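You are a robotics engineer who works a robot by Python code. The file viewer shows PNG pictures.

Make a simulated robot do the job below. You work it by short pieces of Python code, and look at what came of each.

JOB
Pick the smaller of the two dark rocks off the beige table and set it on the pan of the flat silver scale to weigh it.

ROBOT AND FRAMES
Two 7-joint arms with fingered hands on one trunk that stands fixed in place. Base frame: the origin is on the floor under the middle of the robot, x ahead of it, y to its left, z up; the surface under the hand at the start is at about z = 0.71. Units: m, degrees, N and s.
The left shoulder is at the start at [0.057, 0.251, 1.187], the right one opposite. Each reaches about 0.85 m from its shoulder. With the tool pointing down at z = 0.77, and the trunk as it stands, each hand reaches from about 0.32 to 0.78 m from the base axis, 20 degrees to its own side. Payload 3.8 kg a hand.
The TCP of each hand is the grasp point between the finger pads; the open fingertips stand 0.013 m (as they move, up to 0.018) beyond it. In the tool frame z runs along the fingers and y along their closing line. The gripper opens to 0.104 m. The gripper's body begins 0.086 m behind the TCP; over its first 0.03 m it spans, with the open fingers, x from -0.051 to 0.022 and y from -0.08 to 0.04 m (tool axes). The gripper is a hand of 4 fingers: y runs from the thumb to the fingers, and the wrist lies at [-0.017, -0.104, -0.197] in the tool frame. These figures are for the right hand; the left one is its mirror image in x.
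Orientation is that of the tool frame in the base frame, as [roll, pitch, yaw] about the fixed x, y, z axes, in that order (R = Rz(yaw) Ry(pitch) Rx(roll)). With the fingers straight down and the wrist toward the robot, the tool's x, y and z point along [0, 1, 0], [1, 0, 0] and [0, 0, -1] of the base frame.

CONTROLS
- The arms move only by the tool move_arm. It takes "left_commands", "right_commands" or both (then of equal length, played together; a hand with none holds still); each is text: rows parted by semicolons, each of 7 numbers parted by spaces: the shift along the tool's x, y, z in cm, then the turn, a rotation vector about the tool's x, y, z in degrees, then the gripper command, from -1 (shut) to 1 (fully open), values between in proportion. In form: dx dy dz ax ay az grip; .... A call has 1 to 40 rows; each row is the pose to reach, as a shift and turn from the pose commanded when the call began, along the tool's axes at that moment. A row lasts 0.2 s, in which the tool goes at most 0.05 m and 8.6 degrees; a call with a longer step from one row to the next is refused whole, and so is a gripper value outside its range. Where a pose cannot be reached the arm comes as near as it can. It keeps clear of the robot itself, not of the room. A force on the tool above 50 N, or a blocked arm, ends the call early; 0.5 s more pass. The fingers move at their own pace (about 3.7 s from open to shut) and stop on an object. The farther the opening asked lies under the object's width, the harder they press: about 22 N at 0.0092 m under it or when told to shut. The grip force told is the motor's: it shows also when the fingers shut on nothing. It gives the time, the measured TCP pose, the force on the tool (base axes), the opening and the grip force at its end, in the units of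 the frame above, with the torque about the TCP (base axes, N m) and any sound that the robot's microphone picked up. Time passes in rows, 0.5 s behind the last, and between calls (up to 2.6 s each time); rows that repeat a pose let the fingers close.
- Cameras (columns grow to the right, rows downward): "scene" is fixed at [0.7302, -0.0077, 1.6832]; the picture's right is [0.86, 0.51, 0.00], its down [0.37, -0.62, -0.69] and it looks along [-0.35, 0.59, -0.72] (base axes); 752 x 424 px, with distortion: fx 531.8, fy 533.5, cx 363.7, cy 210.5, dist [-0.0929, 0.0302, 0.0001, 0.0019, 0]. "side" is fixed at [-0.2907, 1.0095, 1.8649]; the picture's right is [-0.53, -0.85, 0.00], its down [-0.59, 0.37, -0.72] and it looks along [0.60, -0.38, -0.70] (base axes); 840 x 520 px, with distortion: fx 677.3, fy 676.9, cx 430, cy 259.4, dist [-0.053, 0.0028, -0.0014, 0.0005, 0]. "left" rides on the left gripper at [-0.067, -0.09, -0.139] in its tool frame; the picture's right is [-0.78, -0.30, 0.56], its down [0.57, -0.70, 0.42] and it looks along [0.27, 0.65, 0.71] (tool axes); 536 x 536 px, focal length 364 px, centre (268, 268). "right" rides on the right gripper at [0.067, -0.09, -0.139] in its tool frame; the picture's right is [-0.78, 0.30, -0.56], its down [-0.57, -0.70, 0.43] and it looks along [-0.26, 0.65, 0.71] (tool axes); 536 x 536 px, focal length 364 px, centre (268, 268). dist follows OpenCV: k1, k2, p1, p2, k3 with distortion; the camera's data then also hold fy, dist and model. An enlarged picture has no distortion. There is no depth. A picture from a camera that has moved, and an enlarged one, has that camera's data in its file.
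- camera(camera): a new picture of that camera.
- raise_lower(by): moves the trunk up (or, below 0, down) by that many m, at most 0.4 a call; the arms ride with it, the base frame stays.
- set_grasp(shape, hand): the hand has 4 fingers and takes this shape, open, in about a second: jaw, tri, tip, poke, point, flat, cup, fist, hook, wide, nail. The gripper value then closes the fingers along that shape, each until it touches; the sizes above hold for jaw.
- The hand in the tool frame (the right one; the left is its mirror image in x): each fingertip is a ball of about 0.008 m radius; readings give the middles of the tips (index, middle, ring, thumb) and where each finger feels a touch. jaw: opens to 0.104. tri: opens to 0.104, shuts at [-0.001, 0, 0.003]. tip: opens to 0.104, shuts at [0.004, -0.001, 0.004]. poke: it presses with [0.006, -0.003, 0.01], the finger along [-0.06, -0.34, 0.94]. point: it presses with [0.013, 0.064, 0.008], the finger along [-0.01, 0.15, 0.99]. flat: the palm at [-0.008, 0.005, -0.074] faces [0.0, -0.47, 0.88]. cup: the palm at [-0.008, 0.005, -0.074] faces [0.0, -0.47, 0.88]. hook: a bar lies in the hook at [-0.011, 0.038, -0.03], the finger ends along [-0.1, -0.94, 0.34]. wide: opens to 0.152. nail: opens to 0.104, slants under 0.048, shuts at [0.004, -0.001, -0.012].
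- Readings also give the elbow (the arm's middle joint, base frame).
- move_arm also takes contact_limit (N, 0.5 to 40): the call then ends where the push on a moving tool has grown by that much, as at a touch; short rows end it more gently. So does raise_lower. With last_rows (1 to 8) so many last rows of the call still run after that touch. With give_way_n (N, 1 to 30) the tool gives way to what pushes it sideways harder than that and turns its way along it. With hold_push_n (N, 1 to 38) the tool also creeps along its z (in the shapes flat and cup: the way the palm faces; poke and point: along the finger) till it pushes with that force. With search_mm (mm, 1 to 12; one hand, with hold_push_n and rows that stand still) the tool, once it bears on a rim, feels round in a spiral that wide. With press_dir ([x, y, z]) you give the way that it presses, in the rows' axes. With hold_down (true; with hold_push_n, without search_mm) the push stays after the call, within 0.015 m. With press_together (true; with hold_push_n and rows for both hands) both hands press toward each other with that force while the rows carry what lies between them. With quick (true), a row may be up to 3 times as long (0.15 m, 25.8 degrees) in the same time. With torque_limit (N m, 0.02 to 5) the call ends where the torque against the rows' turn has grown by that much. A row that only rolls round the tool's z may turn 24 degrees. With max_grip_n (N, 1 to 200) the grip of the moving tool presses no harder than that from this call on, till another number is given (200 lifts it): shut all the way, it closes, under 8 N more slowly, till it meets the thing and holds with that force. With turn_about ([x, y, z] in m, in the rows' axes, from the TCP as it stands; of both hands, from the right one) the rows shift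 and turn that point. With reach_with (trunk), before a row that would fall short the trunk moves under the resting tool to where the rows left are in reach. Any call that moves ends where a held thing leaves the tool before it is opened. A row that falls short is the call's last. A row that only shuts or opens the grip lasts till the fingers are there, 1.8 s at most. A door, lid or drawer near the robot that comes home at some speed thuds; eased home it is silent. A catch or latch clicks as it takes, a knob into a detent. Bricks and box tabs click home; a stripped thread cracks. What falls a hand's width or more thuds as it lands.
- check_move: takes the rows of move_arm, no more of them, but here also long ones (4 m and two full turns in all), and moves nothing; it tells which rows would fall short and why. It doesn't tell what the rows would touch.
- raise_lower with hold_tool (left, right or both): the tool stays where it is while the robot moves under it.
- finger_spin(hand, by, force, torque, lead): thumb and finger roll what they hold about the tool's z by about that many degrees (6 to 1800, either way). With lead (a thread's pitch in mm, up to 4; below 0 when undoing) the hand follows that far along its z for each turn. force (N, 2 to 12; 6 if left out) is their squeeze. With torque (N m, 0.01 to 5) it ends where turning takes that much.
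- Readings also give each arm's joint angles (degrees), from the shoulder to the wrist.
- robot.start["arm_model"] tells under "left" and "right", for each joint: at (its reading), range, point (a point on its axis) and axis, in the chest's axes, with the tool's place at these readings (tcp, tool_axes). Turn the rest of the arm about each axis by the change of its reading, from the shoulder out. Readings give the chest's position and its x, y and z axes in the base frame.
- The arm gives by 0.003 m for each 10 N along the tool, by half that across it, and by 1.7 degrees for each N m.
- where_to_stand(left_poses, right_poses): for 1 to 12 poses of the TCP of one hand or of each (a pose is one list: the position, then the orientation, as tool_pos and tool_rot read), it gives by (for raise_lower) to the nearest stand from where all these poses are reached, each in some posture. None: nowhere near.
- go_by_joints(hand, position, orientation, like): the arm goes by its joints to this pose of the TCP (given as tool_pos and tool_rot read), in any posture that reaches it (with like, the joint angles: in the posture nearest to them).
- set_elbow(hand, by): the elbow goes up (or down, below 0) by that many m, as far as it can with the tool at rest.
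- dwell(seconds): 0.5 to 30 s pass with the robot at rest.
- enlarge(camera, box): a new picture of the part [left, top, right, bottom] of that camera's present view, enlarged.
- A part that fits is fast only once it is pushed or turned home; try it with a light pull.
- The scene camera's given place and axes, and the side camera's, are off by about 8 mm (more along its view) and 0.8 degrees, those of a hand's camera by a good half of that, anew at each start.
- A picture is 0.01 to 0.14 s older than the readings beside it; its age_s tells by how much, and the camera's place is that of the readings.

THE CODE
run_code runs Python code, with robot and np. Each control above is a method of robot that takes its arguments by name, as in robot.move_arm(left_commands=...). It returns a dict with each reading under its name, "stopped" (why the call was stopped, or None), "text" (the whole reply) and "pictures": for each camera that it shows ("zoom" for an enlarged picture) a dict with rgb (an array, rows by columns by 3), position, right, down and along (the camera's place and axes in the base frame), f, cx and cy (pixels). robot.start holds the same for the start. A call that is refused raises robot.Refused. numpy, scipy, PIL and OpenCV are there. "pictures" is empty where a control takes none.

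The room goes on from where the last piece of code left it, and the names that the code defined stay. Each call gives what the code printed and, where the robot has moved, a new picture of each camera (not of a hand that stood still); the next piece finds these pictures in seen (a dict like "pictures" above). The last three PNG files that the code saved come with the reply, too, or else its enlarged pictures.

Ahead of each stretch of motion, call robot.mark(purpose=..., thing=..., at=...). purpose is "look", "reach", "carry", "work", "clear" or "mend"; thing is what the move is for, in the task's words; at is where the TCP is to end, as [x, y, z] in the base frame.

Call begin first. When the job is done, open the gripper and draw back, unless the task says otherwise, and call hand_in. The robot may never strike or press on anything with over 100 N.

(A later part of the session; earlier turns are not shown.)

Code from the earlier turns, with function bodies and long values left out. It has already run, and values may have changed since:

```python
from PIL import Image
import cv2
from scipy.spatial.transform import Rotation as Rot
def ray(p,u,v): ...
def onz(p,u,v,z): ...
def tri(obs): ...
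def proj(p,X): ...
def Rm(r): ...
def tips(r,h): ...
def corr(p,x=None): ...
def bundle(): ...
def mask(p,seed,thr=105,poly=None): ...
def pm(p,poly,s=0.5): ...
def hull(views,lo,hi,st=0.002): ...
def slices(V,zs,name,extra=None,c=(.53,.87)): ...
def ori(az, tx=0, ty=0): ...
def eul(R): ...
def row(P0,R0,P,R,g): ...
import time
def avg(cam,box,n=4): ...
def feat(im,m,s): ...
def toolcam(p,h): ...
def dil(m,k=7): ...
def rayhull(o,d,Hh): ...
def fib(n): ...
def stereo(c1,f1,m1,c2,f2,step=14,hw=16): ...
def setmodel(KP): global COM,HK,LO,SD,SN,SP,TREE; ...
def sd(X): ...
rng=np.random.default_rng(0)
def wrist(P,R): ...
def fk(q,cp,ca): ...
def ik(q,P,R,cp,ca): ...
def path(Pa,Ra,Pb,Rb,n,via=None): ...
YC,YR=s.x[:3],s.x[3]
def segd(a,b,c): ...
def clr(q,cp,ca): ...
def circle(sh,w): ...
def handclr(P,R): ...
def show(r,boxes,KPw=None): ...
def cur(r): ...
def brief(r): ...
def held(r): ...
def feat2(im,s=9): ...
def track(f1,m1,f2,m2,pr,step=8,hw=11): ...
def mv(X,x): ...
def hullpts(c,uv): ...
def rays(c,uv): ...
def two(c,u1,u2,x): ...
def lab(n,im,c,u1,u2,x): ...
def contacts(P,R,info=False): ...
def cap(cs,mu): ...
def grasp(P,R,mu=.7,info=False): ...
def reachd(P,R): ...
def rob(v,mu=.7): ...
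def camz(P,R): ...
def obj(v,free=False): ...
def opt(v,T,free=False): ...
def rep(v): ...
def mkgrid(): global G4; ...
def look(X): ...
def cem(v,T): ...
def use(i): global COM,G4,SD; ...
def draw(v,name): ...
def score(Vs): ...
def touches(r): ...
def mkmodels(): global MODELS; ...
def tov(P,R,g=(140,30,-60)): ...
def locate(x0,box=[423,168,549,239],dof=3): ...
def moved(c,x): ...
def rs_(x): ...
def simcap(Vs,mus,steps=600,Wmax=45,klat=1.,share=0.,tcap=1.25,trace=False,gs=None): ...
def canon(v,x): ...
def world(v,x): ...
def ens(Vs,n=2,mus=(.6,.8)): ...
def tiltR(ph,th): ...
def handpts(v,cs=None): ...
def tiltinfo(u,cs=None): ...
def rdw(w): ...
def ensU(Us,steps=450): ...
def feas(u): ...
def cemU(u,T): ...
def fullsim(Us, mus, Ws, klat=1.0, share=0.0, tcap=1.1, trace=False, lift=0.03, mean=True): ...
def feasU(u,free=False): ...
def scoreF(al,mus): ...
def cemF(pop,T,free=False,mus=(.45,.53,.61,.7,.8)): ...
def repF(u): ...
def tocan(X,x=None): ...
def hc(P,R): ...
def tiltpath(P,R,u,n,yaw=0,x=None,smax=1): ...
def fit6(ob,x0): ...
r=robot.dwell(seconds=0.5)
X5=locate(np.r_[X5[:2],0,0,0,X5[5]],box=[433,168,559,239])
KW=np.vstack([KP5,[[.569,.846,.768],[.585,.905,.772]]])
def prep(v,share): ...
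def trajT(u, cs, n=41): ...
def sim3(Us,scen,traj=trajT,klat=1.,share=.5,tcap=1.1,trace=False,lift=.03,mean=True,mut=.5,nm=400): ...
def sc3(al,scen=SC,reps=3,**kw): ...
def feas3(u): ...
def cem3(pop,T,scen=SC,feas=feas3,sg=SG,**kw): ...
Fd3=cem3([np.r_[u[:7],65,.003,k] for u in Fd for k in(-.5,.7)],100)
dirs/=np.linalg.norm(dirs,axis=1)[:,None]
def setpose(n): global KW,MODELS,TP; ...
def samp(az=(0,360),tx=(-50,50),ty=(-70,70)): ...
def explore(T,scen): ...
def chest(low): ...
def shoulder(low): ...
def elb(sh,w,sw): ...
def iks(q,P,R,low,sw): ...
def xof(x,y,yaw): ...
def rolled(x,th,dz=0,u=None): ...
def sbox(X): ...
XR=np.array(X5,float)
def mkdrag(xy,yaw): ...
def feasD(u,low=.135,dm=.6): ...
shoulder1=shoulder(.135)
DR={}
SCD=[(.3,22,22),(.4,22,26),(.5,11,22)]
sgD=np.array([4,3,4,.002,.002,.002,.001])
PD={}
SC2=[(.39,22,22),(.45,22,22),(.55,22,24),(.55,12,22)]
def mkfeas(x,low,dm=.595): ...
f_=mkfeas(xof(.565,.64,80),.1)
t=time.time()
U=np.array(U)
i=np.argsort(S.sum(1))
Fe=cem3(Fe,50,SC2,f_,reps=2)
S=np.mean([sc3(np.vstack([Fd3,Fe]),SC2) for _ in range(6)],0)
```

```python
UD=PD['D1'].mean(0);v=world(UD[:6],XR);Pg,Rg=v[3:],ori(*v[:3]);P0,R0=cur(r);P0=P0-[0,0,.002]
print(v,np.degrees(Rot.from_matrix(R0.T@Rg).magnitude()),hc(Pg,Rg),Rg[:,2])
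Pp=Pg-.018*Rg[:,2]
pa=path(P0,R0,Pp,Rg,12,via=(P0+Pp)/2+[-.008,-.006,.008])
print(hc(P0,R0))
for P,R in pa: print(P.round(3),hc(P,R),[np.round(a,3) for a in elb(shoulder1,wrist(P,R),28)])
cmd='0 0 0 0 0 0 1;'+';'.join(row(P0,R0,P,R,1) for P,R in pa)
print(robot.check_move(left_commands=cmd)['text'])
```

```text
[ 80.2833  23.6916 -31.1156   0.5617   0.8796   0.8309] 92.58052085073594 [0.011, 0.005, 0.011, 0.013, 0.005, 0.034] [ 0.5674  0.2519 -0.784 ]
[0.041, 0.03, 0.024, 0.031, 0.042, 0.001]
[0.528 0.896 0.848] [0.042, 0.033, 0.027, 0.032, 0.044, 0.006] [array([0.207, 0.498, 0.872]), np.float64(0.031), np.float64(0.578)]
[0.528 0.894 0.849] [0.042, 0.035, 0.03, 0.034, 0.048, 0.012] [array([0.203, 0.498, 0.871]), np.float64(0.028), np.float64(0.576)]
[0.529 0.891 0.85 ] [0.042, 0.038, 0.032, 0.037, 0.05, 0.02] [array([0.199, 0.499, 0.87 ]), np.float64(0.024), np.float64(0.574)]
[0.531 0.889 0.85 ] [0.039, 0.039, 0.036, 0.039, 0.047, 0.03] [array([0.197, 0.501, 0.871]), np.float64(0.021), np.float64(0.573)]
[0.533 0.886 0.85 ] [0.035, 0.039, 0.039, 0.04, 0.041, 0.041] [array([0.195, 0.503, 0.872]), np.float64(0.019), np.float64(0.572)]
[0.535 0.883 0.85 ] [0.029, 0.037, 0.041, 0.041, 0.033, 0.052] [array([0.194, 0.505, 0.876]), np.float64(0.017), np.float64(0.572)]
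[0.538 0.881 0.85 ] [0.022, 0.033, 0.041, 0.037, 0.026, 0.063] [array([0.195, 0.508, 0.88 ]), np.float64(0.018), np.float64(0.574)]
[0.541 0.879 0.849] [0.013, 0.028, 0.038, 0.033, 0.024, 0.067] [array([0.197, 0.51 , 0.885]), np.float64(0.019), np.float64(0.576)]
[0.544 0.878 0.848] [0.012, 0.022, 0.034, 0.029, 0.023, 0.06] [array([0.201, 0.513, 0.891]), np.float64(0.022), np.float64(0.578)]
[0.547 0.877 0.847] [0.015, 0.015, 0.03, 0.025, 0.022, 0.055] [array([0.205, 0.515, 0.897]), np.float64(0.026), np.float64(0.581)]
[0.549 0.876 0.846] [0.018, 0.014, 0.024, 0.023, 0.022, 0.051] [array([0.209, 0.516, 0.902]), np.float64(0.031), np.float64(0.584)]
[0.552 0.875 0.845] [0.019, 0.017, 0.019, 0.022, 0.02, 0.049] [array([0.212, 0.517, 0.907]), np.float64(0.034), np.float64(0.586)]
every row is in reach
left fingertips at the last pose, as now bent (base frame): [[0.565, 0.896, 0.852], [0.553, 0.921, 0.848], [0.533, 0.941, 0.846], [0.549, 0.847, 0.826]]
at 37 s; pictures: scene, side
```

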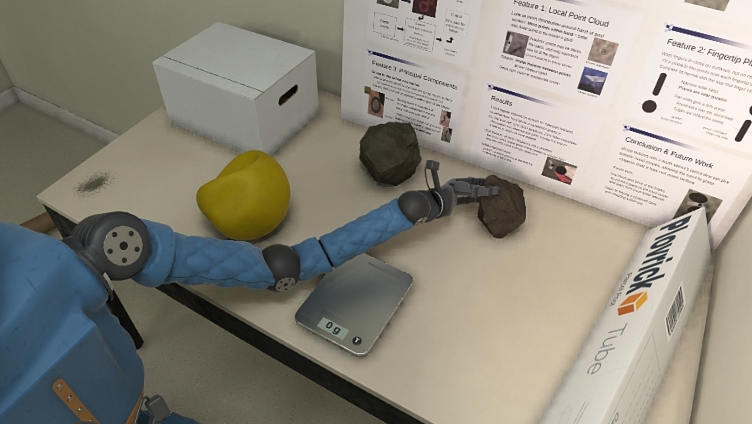

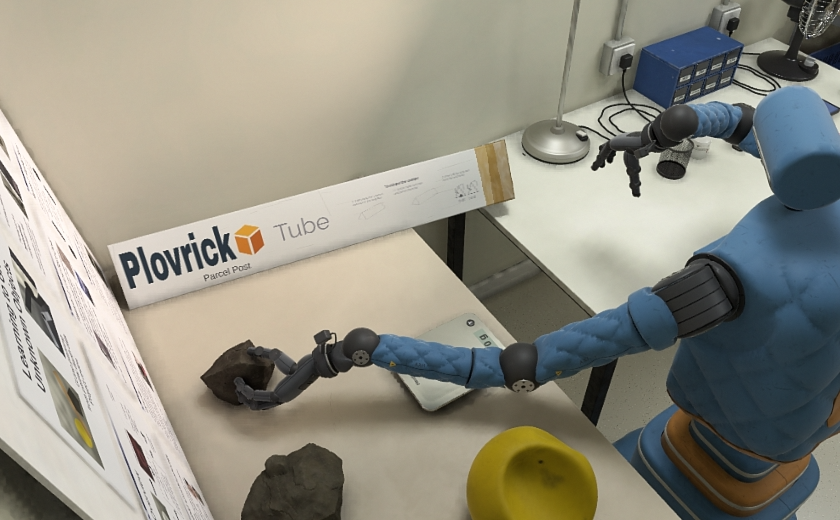

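```python
pa=path(P0,R0,Pp,Rg,14,via=(P0+Pp)/2+[.002,0,.012])
print(np.min([hc(P,R) for P,R in pa],0))
robot.mark(purpose='mend',thing='the smaller dark rock',at=Pg.round(3).tolist())
r=robot.move_arm(left_commands='0 0 0 0 0 0 0.35;'+';'.join(row(P0,R0,P,R,1) for P,R in pa));brief(r)
Xn=locate(X5,box=[433,168,559,239])
o=show(r,{'scene':[423,148,569,249],'side':[170,315,320,425],'left':[0,0,536,536]},mv(KW,Xn))
```

```text
[0.012 0.013 0.019 0.022 0.02  0.005]
clock: 43.5
left_tool_pos: [0.5533, 0.8757, 0.8399]
left_tool_rot: [153.6, 28.4, 156.9]
left_wrist_force: [0.3, 0.8, 0.1]
left_moment: [0.0, 0.02, 0.03]
left_width: 0.1518
left_finger_force: 0.1
left_shape: wide
left_fingertips: [[-0.0154, 0.0826, -0.0142], [0.0114, 0.0846, -0.0132], [0.0367, 0.0826, -0.017], [0.0002, -0.0837, -0.0137]]
left_joint angles: [35.2, 66.4, 0.4, 51.4, 25.3, -32.6, 66.8]
left_elbow: [0.1798, 0.5445, 0.9432]
left joints allow a turn about the tool's z of: [20.0, -50.0]
trunk travel left (down, up): [-0.205, 0.551]
chest position: [0.0859, 0.0018, 1.0546]
chest axes: [[0.9752, -0.0005, -0.2214], [0.0, 1.0, -0.002], [0.2214, 0.002, 0.9752]]
stopped None
ncc 0.44997793436050415 [0.0351 0.0256 0.     0.     0.     0.631 ] 36.15416466372988
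at 44 s; pictures: scene, left, side, v_scene.png, v_side.png, v_left.png
```

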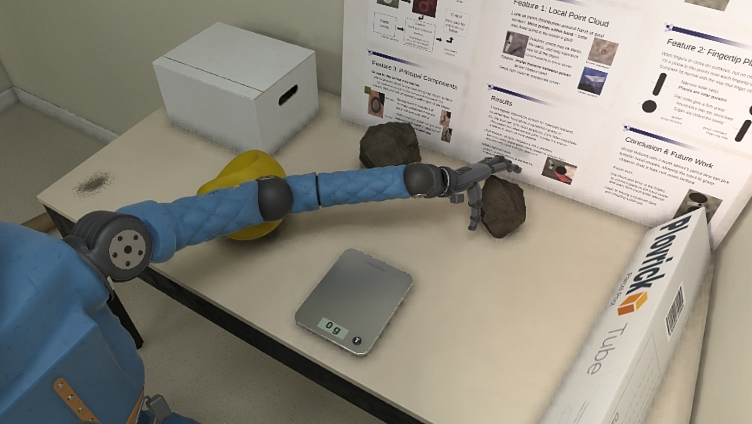

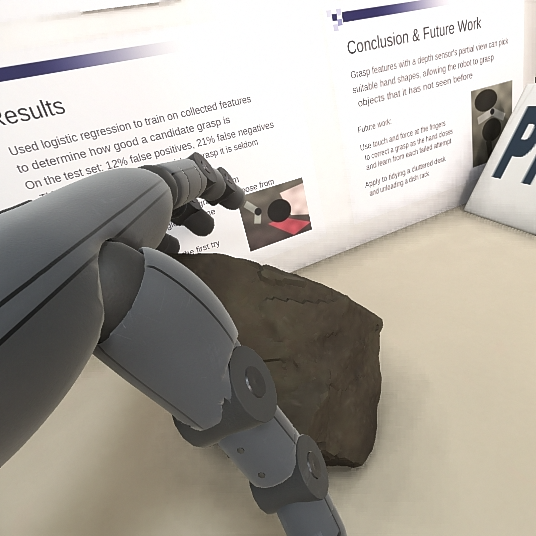

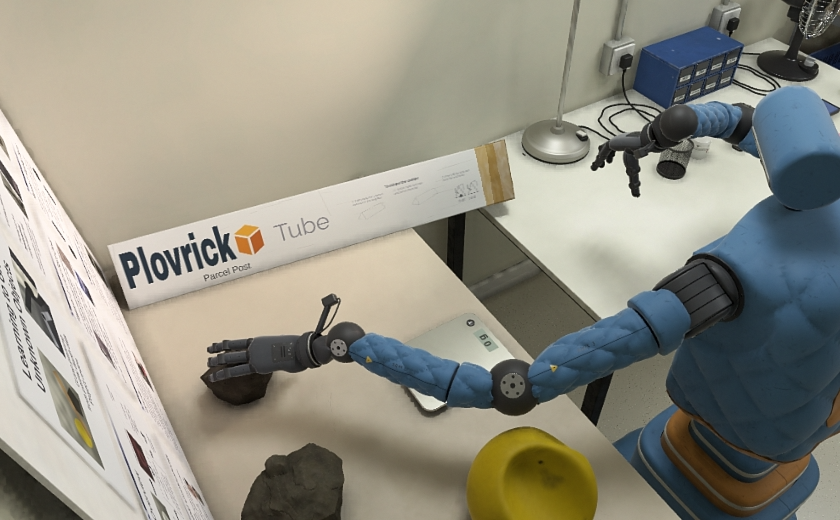

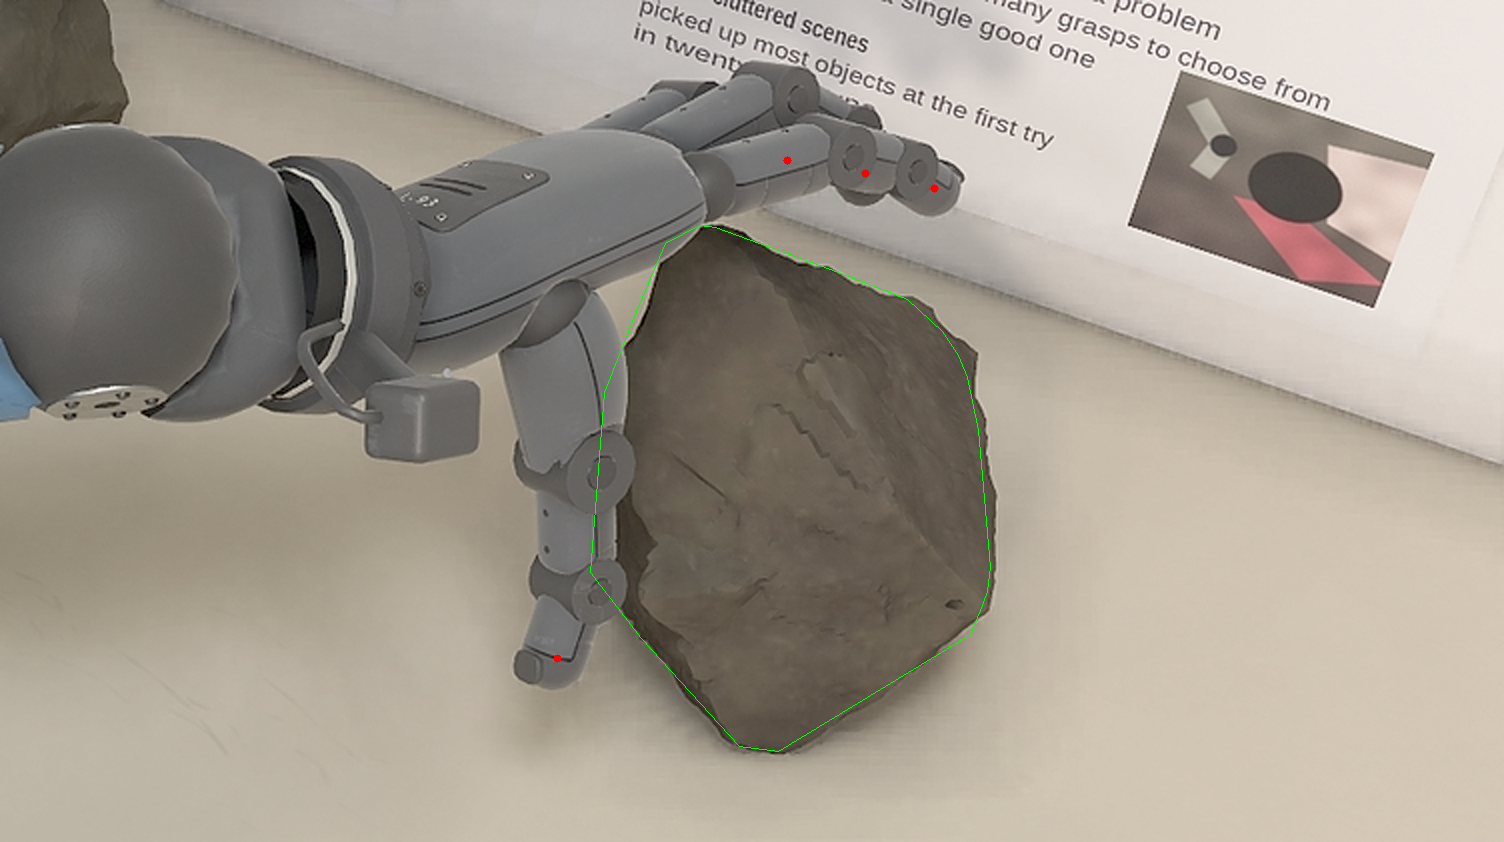

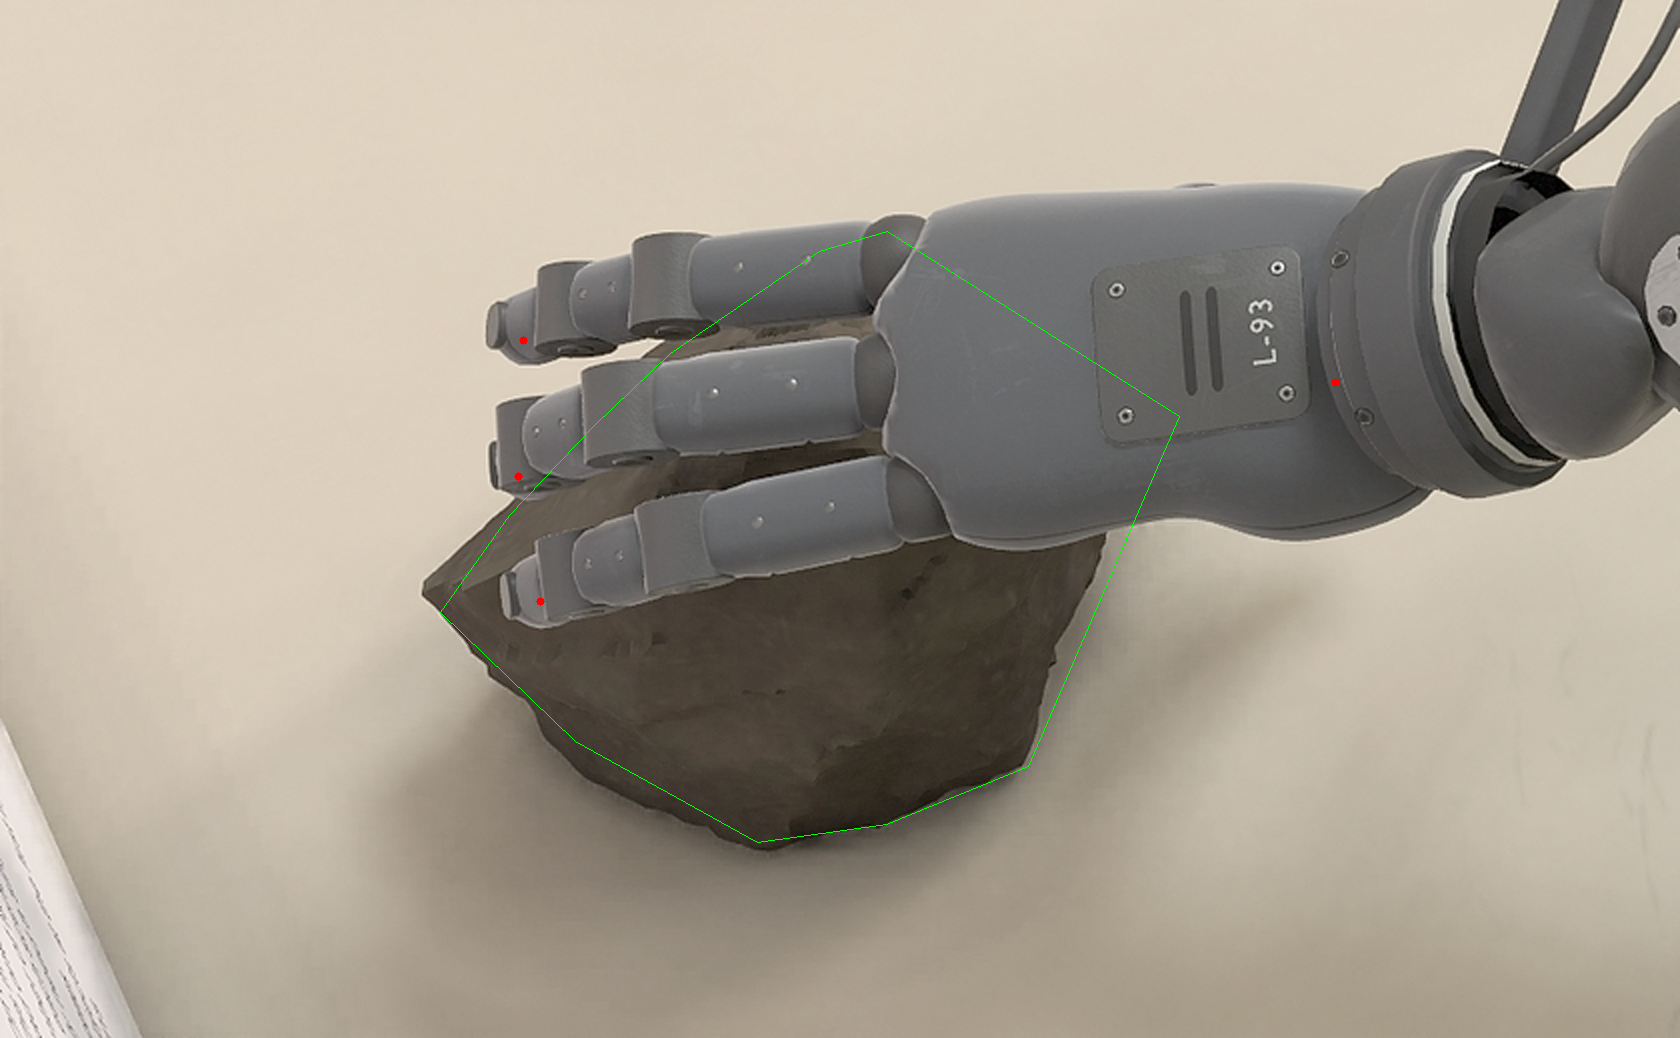

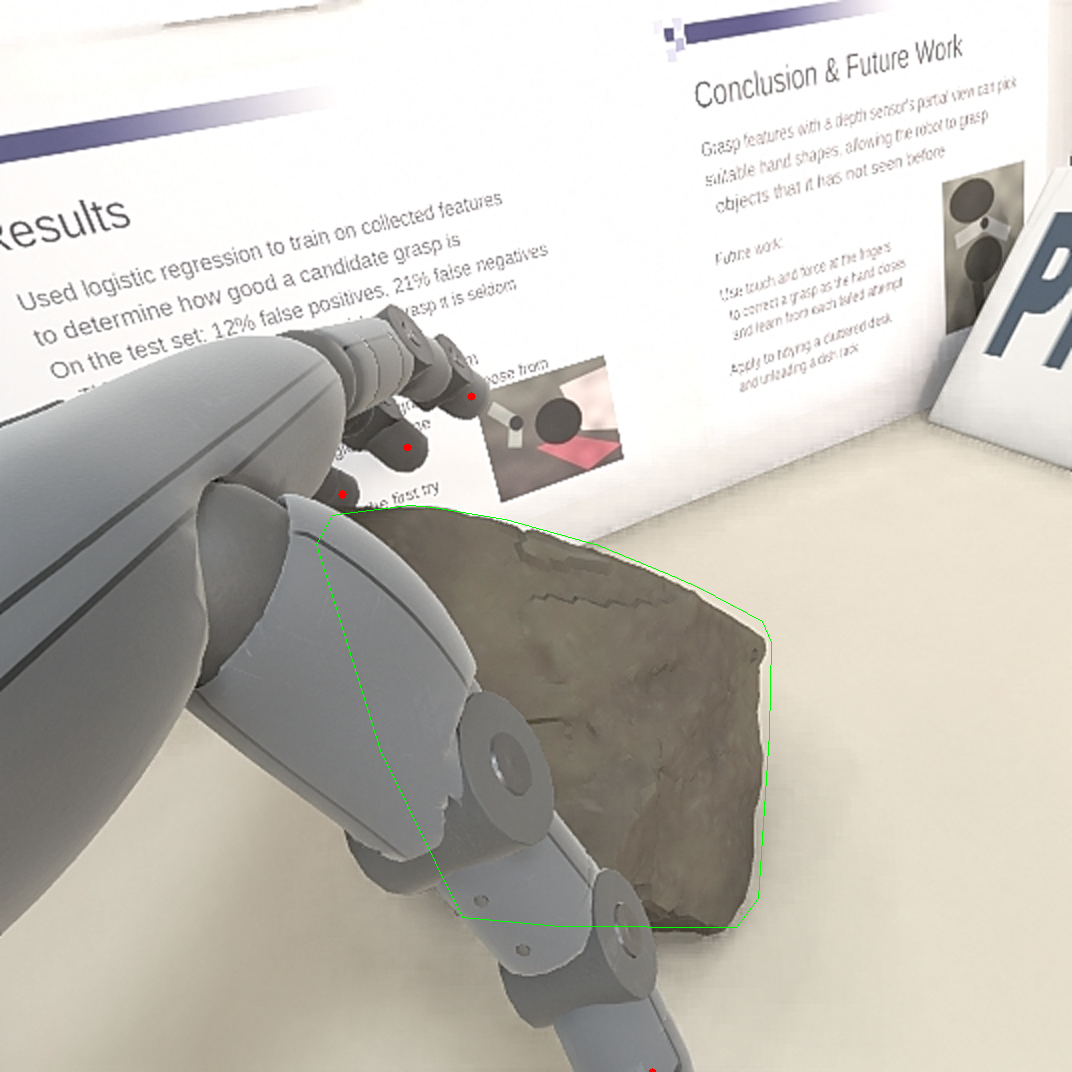

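```python
O36=o;XR=Xn.copy()
q=np.array([45.1,37.8,43.6,55.8,-18.9,-36.7,137.7]);cp,ca=chest(.135)
for P,R in pa:
    q,e_,el=ik(q,P,R,cp,ca)
print(q.round(),el)
p=robot.enlarge(camera='side',box=[440,340,640,520])['pictures']['zoom'];p['cam']='side';c=corr(p);im=p['rgb'].copy()
S_=dirs[:1500];cv2.polylines(im,[cv2.convexHull(proj(c,YC+YR*S_).astype(np.int32))],True,(0,255,0),1);cv2.polylines(im,[cv2.convexHull(proj(c,np.array(r['left_elbow'])+.04*S_).astype(np.int32))],True,(255,0,0),1);Image.fromarray(im).save('a.png')
a=robot.start['pictures']['side']['rgb'].astype(float);b=seen['side']['rgb'].astype(float);Image.fromarray(np.clip(128+2*(b-a),0,255).astype(np.uint8)).save('b.png')
```

```text
[ 36.  67.  -2.  51.  25. -32.  68.] [0.181 0.545 0.946]
at 44 s; pictures: a.png, b.png
```

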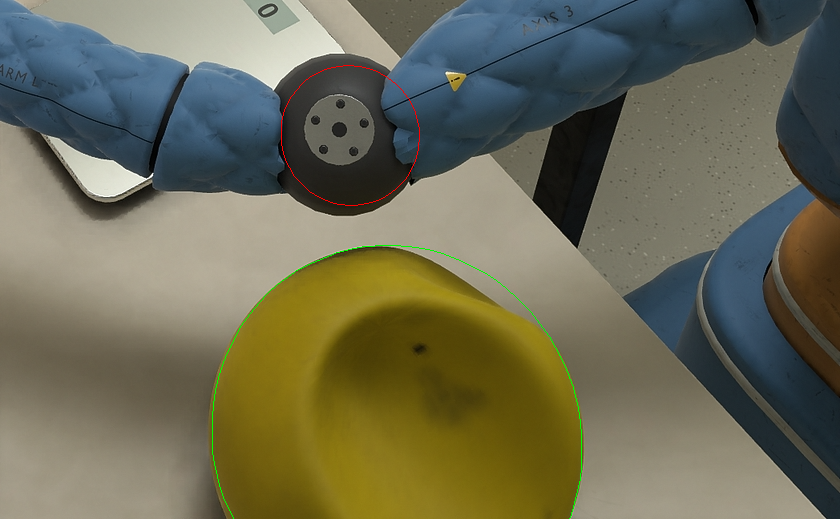

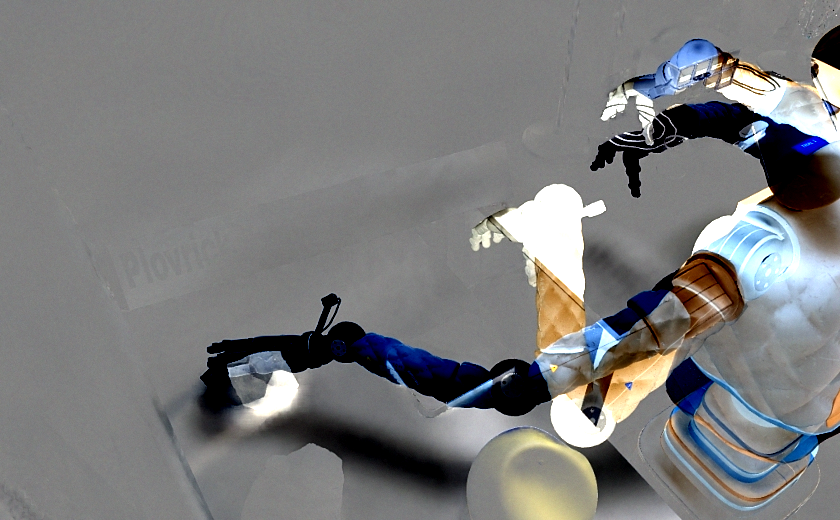

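```python
def follow(q,ps,cp,ca,every=3,pr=True):
    out=[];q=np.array(q,float)
    for i,(P,R) in enumerate(ps):
        q,e_,el=ik(q,P,R,cp,ca);Pj=fk(q,cp,ca)[2];w=wrist(P,R);cl=min(segd(Pj[1],el,YC),segd(el,w,YC))-YR-.046;out.append(np.r_[q,el,cl,e_])
        if pr and (i%every==0 or i==len(ps)-1): print('  ',i,P.round(3),q.round(),el.round(3),'ball %.3f d %.3f err %.3f'%(cl,np.linalg.norm(w-Pj[1]),e_))
    return np.array(out)
def dragpath(Pg,Rg,xy,yaw,n,via):
    c0=mv(COM,XR);out=[]
    for c,Y in path(c0,np.eye(3),np.r_[xy,c0[2]],Rot.from_rotvec([0,0,np.radians(yaw)-XR[5]]).as_matrix(),n,via=np.r_[via,c0[2]]): out.append((c+Y@(Pg-c0),Y@Rg))
    return out
q0=np.array(r['left_joint angles']);cp,ca=np.array(r['chest position']),np.array(r['chest axes'])
for via in ((.565,.76),(.59,.78)):
    dp=dragpath(Pg,Rg,(.57,.615),75,18,via);print(via);follow(q0,[(Pg,Rg)]+dp,cp,ca)
q1=iks(q0,Pg,Rg,.135,85)[0];print('high');follow(q1,[(Pg,Rg)]+dragpath(Pg,Rg,(.57,.615),75,18,(.565,.76)),cp,ca);
def mkdrag2(xy,yaw,via):
    def tr(u,cs,n):
        Y0=Rot.from_rotvec(XR[3:]).as_matrix();c0=mv(COM,XR);ps=[(c0,np.eye(3))]+dragpath(c0,np.eye(3),xy,yaw,n-1,via)
        return np.array([p[1] for p in ps]),np.array([Y0.T@(p[0]-c0)+[0,0,COM[2]-.765+u[6]*min(1,i/30)] for i,p in enumerate(ps)])
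    return tr
sc=[(m,F,22) for m in (.4,.5,.6) for F in (8,14,22)]
for via in ((.54,.76),(.565,.76),(.59,.78)):
    for mt in (.35,.55,.8): print(via,mt,sim3([UD],sc,traj=mkdrag2((.57,.615),75,via),lift=0,mut=mt).round())
```

```text
(0.565, 0.76)
   0 [0.562 0.88  0.831] [ 43.  63.  -3.  44.  23. -29.  64.] [0.201 0.538 0.94 ] ball 0.035 d 0.597 err 0.000
   3 [0.564 0.846 0.831] [ 33.  62.   3.  59.   9. -41.  80.] [0.184 0.535 0.92 ] ball 0.013 d 0.569 err 0.000
   6 [0.568 0.798 0.831] [ 30.  57.   5.  72.  -2. -58.  90.] [0.182 0.523 0.896] ball 0.007 d 0.535 err 0.000
   9 [0.572 0.741 0.831] [ 32.  52.   1.  82. -11. -75.  96.] [0.198 0.504 0.874] ball 0.025 d 0.507 err 0.000
   12 [0.576 0.684 0.831] [ 38.  45.  -4.  86. -20. -90. 100.] [0.226 0.478 0.857] ball 0.060 d 0.493 err 0.000
   15 [0.579 0.635 0.831] [  43.   39.  -10.   87.  -28. -101.  102.] [0.254 0.451 0.847] ball 0.099 d 0.491 err 0.000
   18 [0.582 0.601 0.831] [  46.   35.  -13.   86.  -33. -108.  104.] [0.274 0.43  0.844] ball 0.127 d 0.495 err 0.000
(0.59, 0.78)
   0 [0.562 0.88  0.831] [ 43.  63.  -3.  44.  23. -29.  64.] [0.201 0.538 0.94 ] ball 0.035 d 0.597 err 0.000
   3 [0.569 0.851 0.831] [ 37.  61.   1.  56.   9. -40.  78.] [0.194 0.533 0.921] ball 0.022 d 0.575 err 0.000
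   6 [0.578 0.806 0.831] [ 35.  56.   2.  68.  -3. -55.  89.] [0.197 0.52  0.898] ball 0.022 d 0.548 err 0.000
   9 [0.584 0.751 0.831] [ 37.  51.  -0.  77. -12. -72.  95.] [0.213 0.5   0.877] ball 0.040 d 0.523 err 0.000
   12 [0.586 0.693 0.831] [ 40.  44.  -5.  82. -21. -88.  99.] [0.236 0.474 0.86 ] ball 0.071 d 0.506 err 0.000
   15 [0.584 0.639 0.831] [  44.   39.   -9.   85.  -28. -100.  102.] [0.259 0.448 0.848] ball 0.105 d 0.497 err 0.000
   18 [0.582 0.601 0.831] [  46.   35.  -13.   86.  -33. -108.  103.] [0.275 0.428 0.843] ball 0.128 d 0.495 err 0.000
high
   0 [0.562 0.88  0.831] [ 55.  74. -43.  44.  30. -24.  88.] [0.193 0.554 0.984] ball 0.051 d 0.597 err 0.000
   3 [0.564 0.846 0.831] [ 48.  77. -40.  59.  18. -37. 106.] [0.174 0.56  0.988] ball 0.040 d 0.569 err 0.000
   6 [0.568 0.798 0.831] [ 46.  77. -40.  72.  12. -56. 116.] [0.172 0.56  0.986] ball 0.037 d 0.535 err 0.000
   9 [0.572 0.741 0.831] [ 48.  72. -40.  82.   8. -75. 121.] [0.187 0.552 0.97 ] ball 0.038 d 0.507 err 0.000
   12 [0.576 0.684 0.831] [ 52.  65. -41.  86.   3. -93. 122.] [0.217 0.534 0.946] ball 0.052 d 0.493 err 0.000
   15 [0.579 0.635 0.831] [  56.   57.  -43.   87.   -1. -107.  124.] [0.249 0.511 0.927] ball 0.079 d 0.491 err 0.000
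   18 [0.582 0.601 0.831] [  59.   52.  -44.   86.   -4. -115.  125.] [0.272 0.491 0.917] ball 0.104 d 0.495 err 0.000
(0.54, 0.76) 0.35 [[3. 3. 2. 3. 3. 2. 3. 3. 2.]]
(0.54, 0.76) 0.55 [[69.  8.  6. 44.  5.  5. 16.  5.  5.]]
(0.54, 0.76) 0.8 [[158. 156. 160. 150. 149. 149. 138. 139. 138.]]
(0.565, 0.76) 0.35 [[3. 2. 2. 2. 2. 2. 2. 2. 2.]]
(0.565, 0.76) 0.55 [[54.  8.  5. 43.  7.  5. 20.  4.  5.]]
(0.565, 0.76) 0.8 [[150. 150. 151. 140. 140. 140. 130. 130. 130.]]
(0.59, 0.78) 0.35 [[1. 2. 3. 1. 1. 2. 1. 1. 1.]]
(0.59, 0.78) 0.55 [[49.  8.  3. 33.  5.  3. 21.  3.  3.]]
(0.59, 0.78) 0.8 [[142. 141. 143. 131. 131. 131. 122. 122. 123.]]
at 44 s; pictures: none, as the robot has not moved
```

```python
Pc=np.array([.5528,.8755,.8415]);Rc=cur(r)[1];print(np.degrees(Rot.from_matrix(Rc.T@Rg).as_rotvec()))
robot.mark(purpose='mend',thing='the smaller dark rock',at=Pg.round(3).tolist())
r=robot.move_arm(left_commands=';'.join(row(Pc,Rg,Pc+(Pg-Pc)*s,Rg,1) for s in (.4,.75,1)),contact_limit=4);print(r['stopped'],r['left_tool_pos'],r['left_wrist_force'])
if r['stopped'] is None:
    r=robot.move_arm(left_commands='0 0 0 0 0 0 -1')
brief(r);touches(r)
o=show(r,{'scene':[423,148,569,249],'side':[170,315,320,425]},mv(KW,XR))
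```

```text
[-0.6182  0.041   0.2671]
None [0.5614, 0.8799, 0.8292] [-0.1, 0.4, 0.6]
clock: 48.1
left_tool_pos: [0.5619, 0.8796, 0.8322]
left_tool_rot: [153.5, 28.8, 157.2]
left_wrist_force: [4.3, 0.3, 4.4]
left_mean force: [0.3, 0.2, 1.11]
left_moment: [-0.08, -0.09, 0.34]
left_width: 0.0943
left_finger_force: 21.8
left_shape: wide
left_fingertips: [[-0.0111, 0.0455, 0.0035], [0.0107, 0.0637, -0.0002], [0.0356, 0.064, -0.0024], [-0.0028, -0.05, 0.0044]]
left_touch: [[-0.008, 0.0407, 0.0051], [0.0154, 0.0604, 0.0027], [0.0319, 0.0597, 0.0001], [0.001, -0.0444, -0.0023]]
left_joint angles: [41.5, 64.0, -2.3, 46.0, 24.3, -30.3, 64.0]
left_elbow: [0.1956, 0.5407, 0.9394]
left joints allow a turn about the tool's z of: [10.0, -40.0]
trunk travel left (down, up): [-0.205, 0.551]
chest position: [0.0868, 0.001, 1.0545]
chest axes: [[0.9752, -0.0006, -0.2214], [0.0002, 1.0, -0.0015], [0.2214, 0.0014, 0.9752]]
stopped None
i [0.5773 0.9151 0.848 ] [0.39 0.49 0.78] 0.0059
m [0.56   0.9404 0.8463] [0.41 0.11 0.91] 0.0064
r [0.5451 0.9447 0.8401] [-0.61  0.73  0.3 ] 0.0062
t [0.5532 0.839  0.8162] [ 0.64 -0.5  -0.59] 0.0095
at 48 s; pictures: scene, left, side, v_scene.png, v_side.png
```

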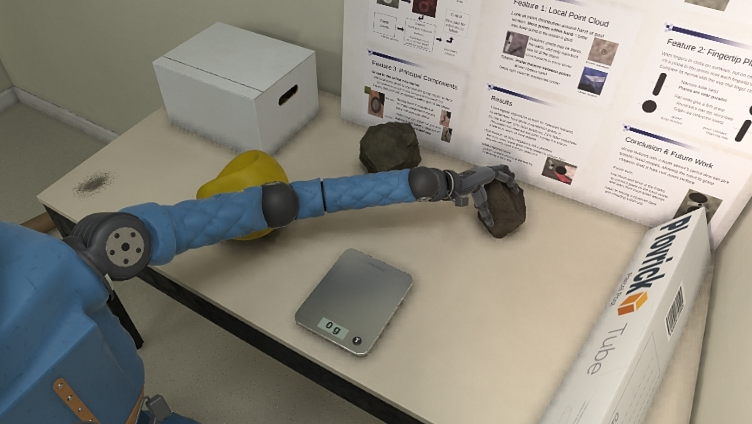

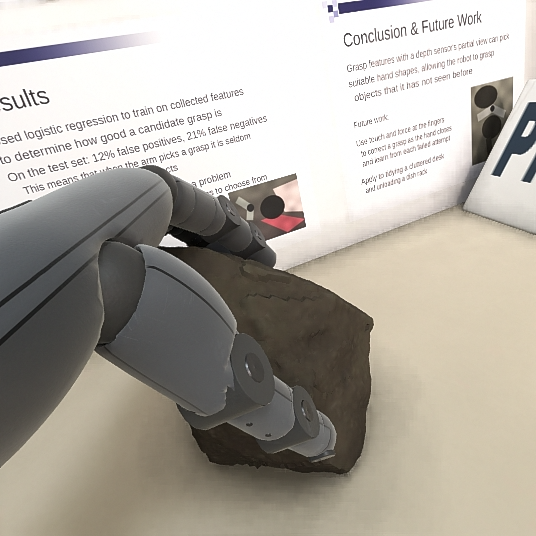

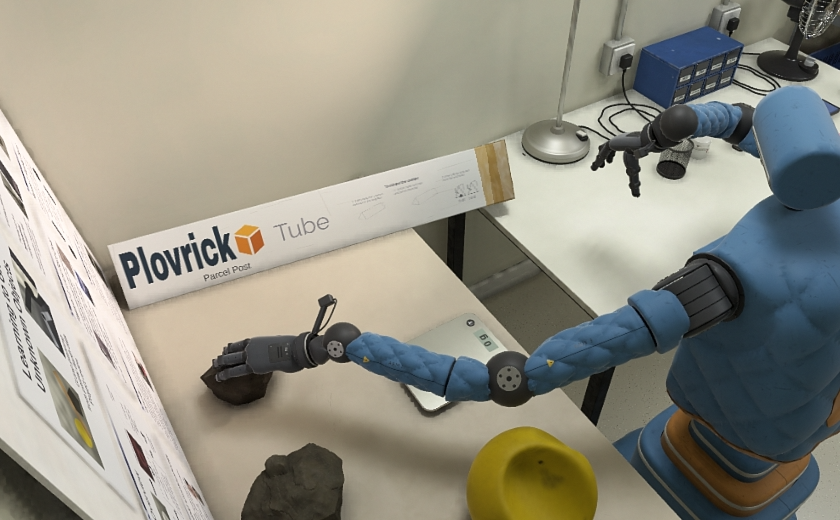

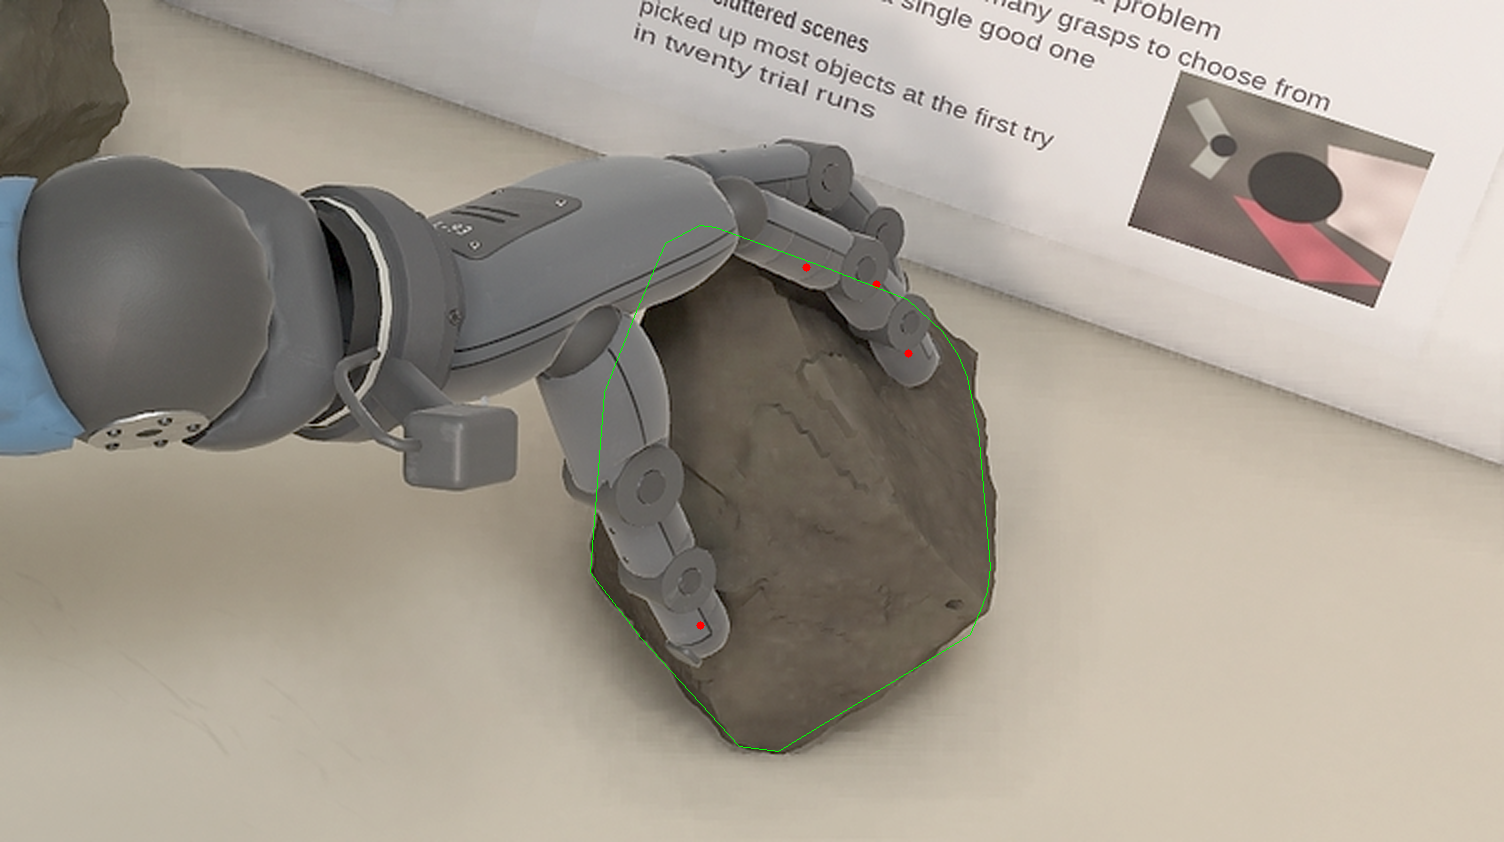

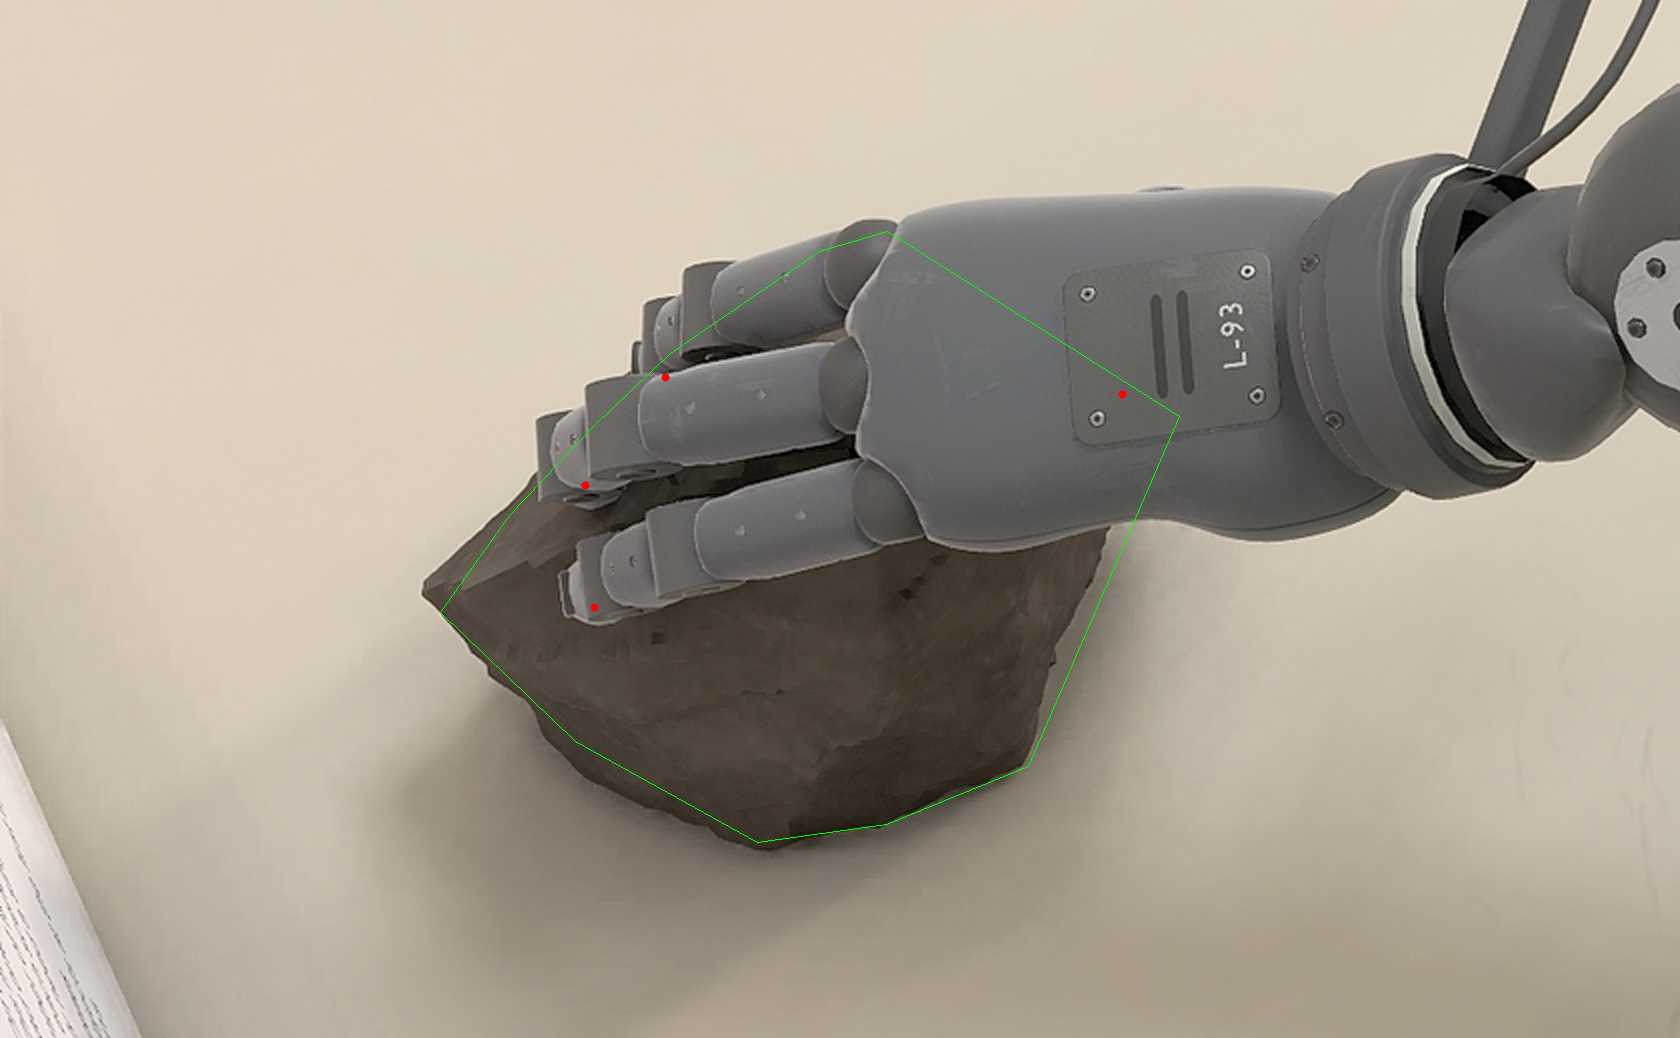

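```python
rG=r;LG=seen['left']['rgb'].copy();LOG=[r]
dp=dragpath(Pg,Rg,(.572,.612),75,20,(.595,.78))
follow(r['left_joint angles'],dp[:8],np.array(r['chest position']),np.array(r['chest axes']),2)
robot.mark(purpose='mend',thing='the smaller dark rock',at=dp[-1][0].round(3).tolist())
r=robot.move_arm(left_commands=';'.join(row(Pg,Rg,P,R,-1) for P,R in dp[:8]));brief(r);LOG.append(r)
P,R=cur(r);KT=(mv(KW,XR)-cur(rG)[0])@cur(rG)[1]
o=show(r,{'scene':[410,160,590,285],'side':[190,290,380,425]},P+KT@R.T)
```

```text
0 [0.564 0.873 0.831] [ 41.  63.  -2.  47.  19. -32.  68.] [0.199 0.536 0.935] ball 0.032 d 0.592 err 0.000
   2 [0.569 0.854 0.831] [ 38.  61.   1.  54.  10. -39.  76.] [0.196 0.532 0.923] ball 0.025 d 0.578 err 0.000
   4 [0.575 0.83  0.831] [ 36.  59.   3.  62.   3. -47.  84.] [0.196 0.526 0.909] ball 0.022 d 0.563 err 0.000
   6 [0.581 0.801 0.831] [ 36.  56.   2.  68.  -4. -57.  89.] [0.201 0.516 0.896] ball 0.026 d 0.547 err 0.000
   7 [0.584 0.785 0.831] [ 36.  54.   2.  71.  -7. -62.  91.] [0.205 0.511 0.889] ball 0.031 d 0.539 err 0.000
clock: 50.3
left_tool_pos: [0.5819, 0.7891, 0.8425]
left_tool_rot: [152.8, 28.8, 170.9]
left_wrist_force: [2.7, 10.3, 14.2]
left_moment: [0.2, 0.05, -0.17]
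left_width: 0.047
left_finger_force: 21.9
left_shape: wide
left_fingertips: [[-0.0097, 0.022, 0.0038], [0.0105, 0.05, 0.003], [0.0362, 0.0664, -0.0039], [-0.0022, -0.0246, 0.0017]]
left_touch: [[-0.0028, 0.0225, 0.0077], [0.0148, 0.0462, 0.0047], [0.0348, 0.0633, -0.0018], [0.0042, -0.0248, 0.0101]]
left_joint angles: [35.5, 56.1, 1.5, 72.9, -4.6, -62.8, 91.5]
left_elbow: [0.1979, 0.5175, 0.8963]
left joints allow a turn about the tool's z of: [70.0, -70.0]
trunk travel left (down, up): [-0.205, 0.551]
chest position: [0.0861, 0.0009, 1.0536]
chest axes: [[0.9751, -0.0005, -0.2218], [0.0001, 1.0, -0.0014], [0.2218, 0.0013, 0.9751]]
stopped None
at 50 s; pictures: scene, left, side, v_scene.png, v_side.png
```

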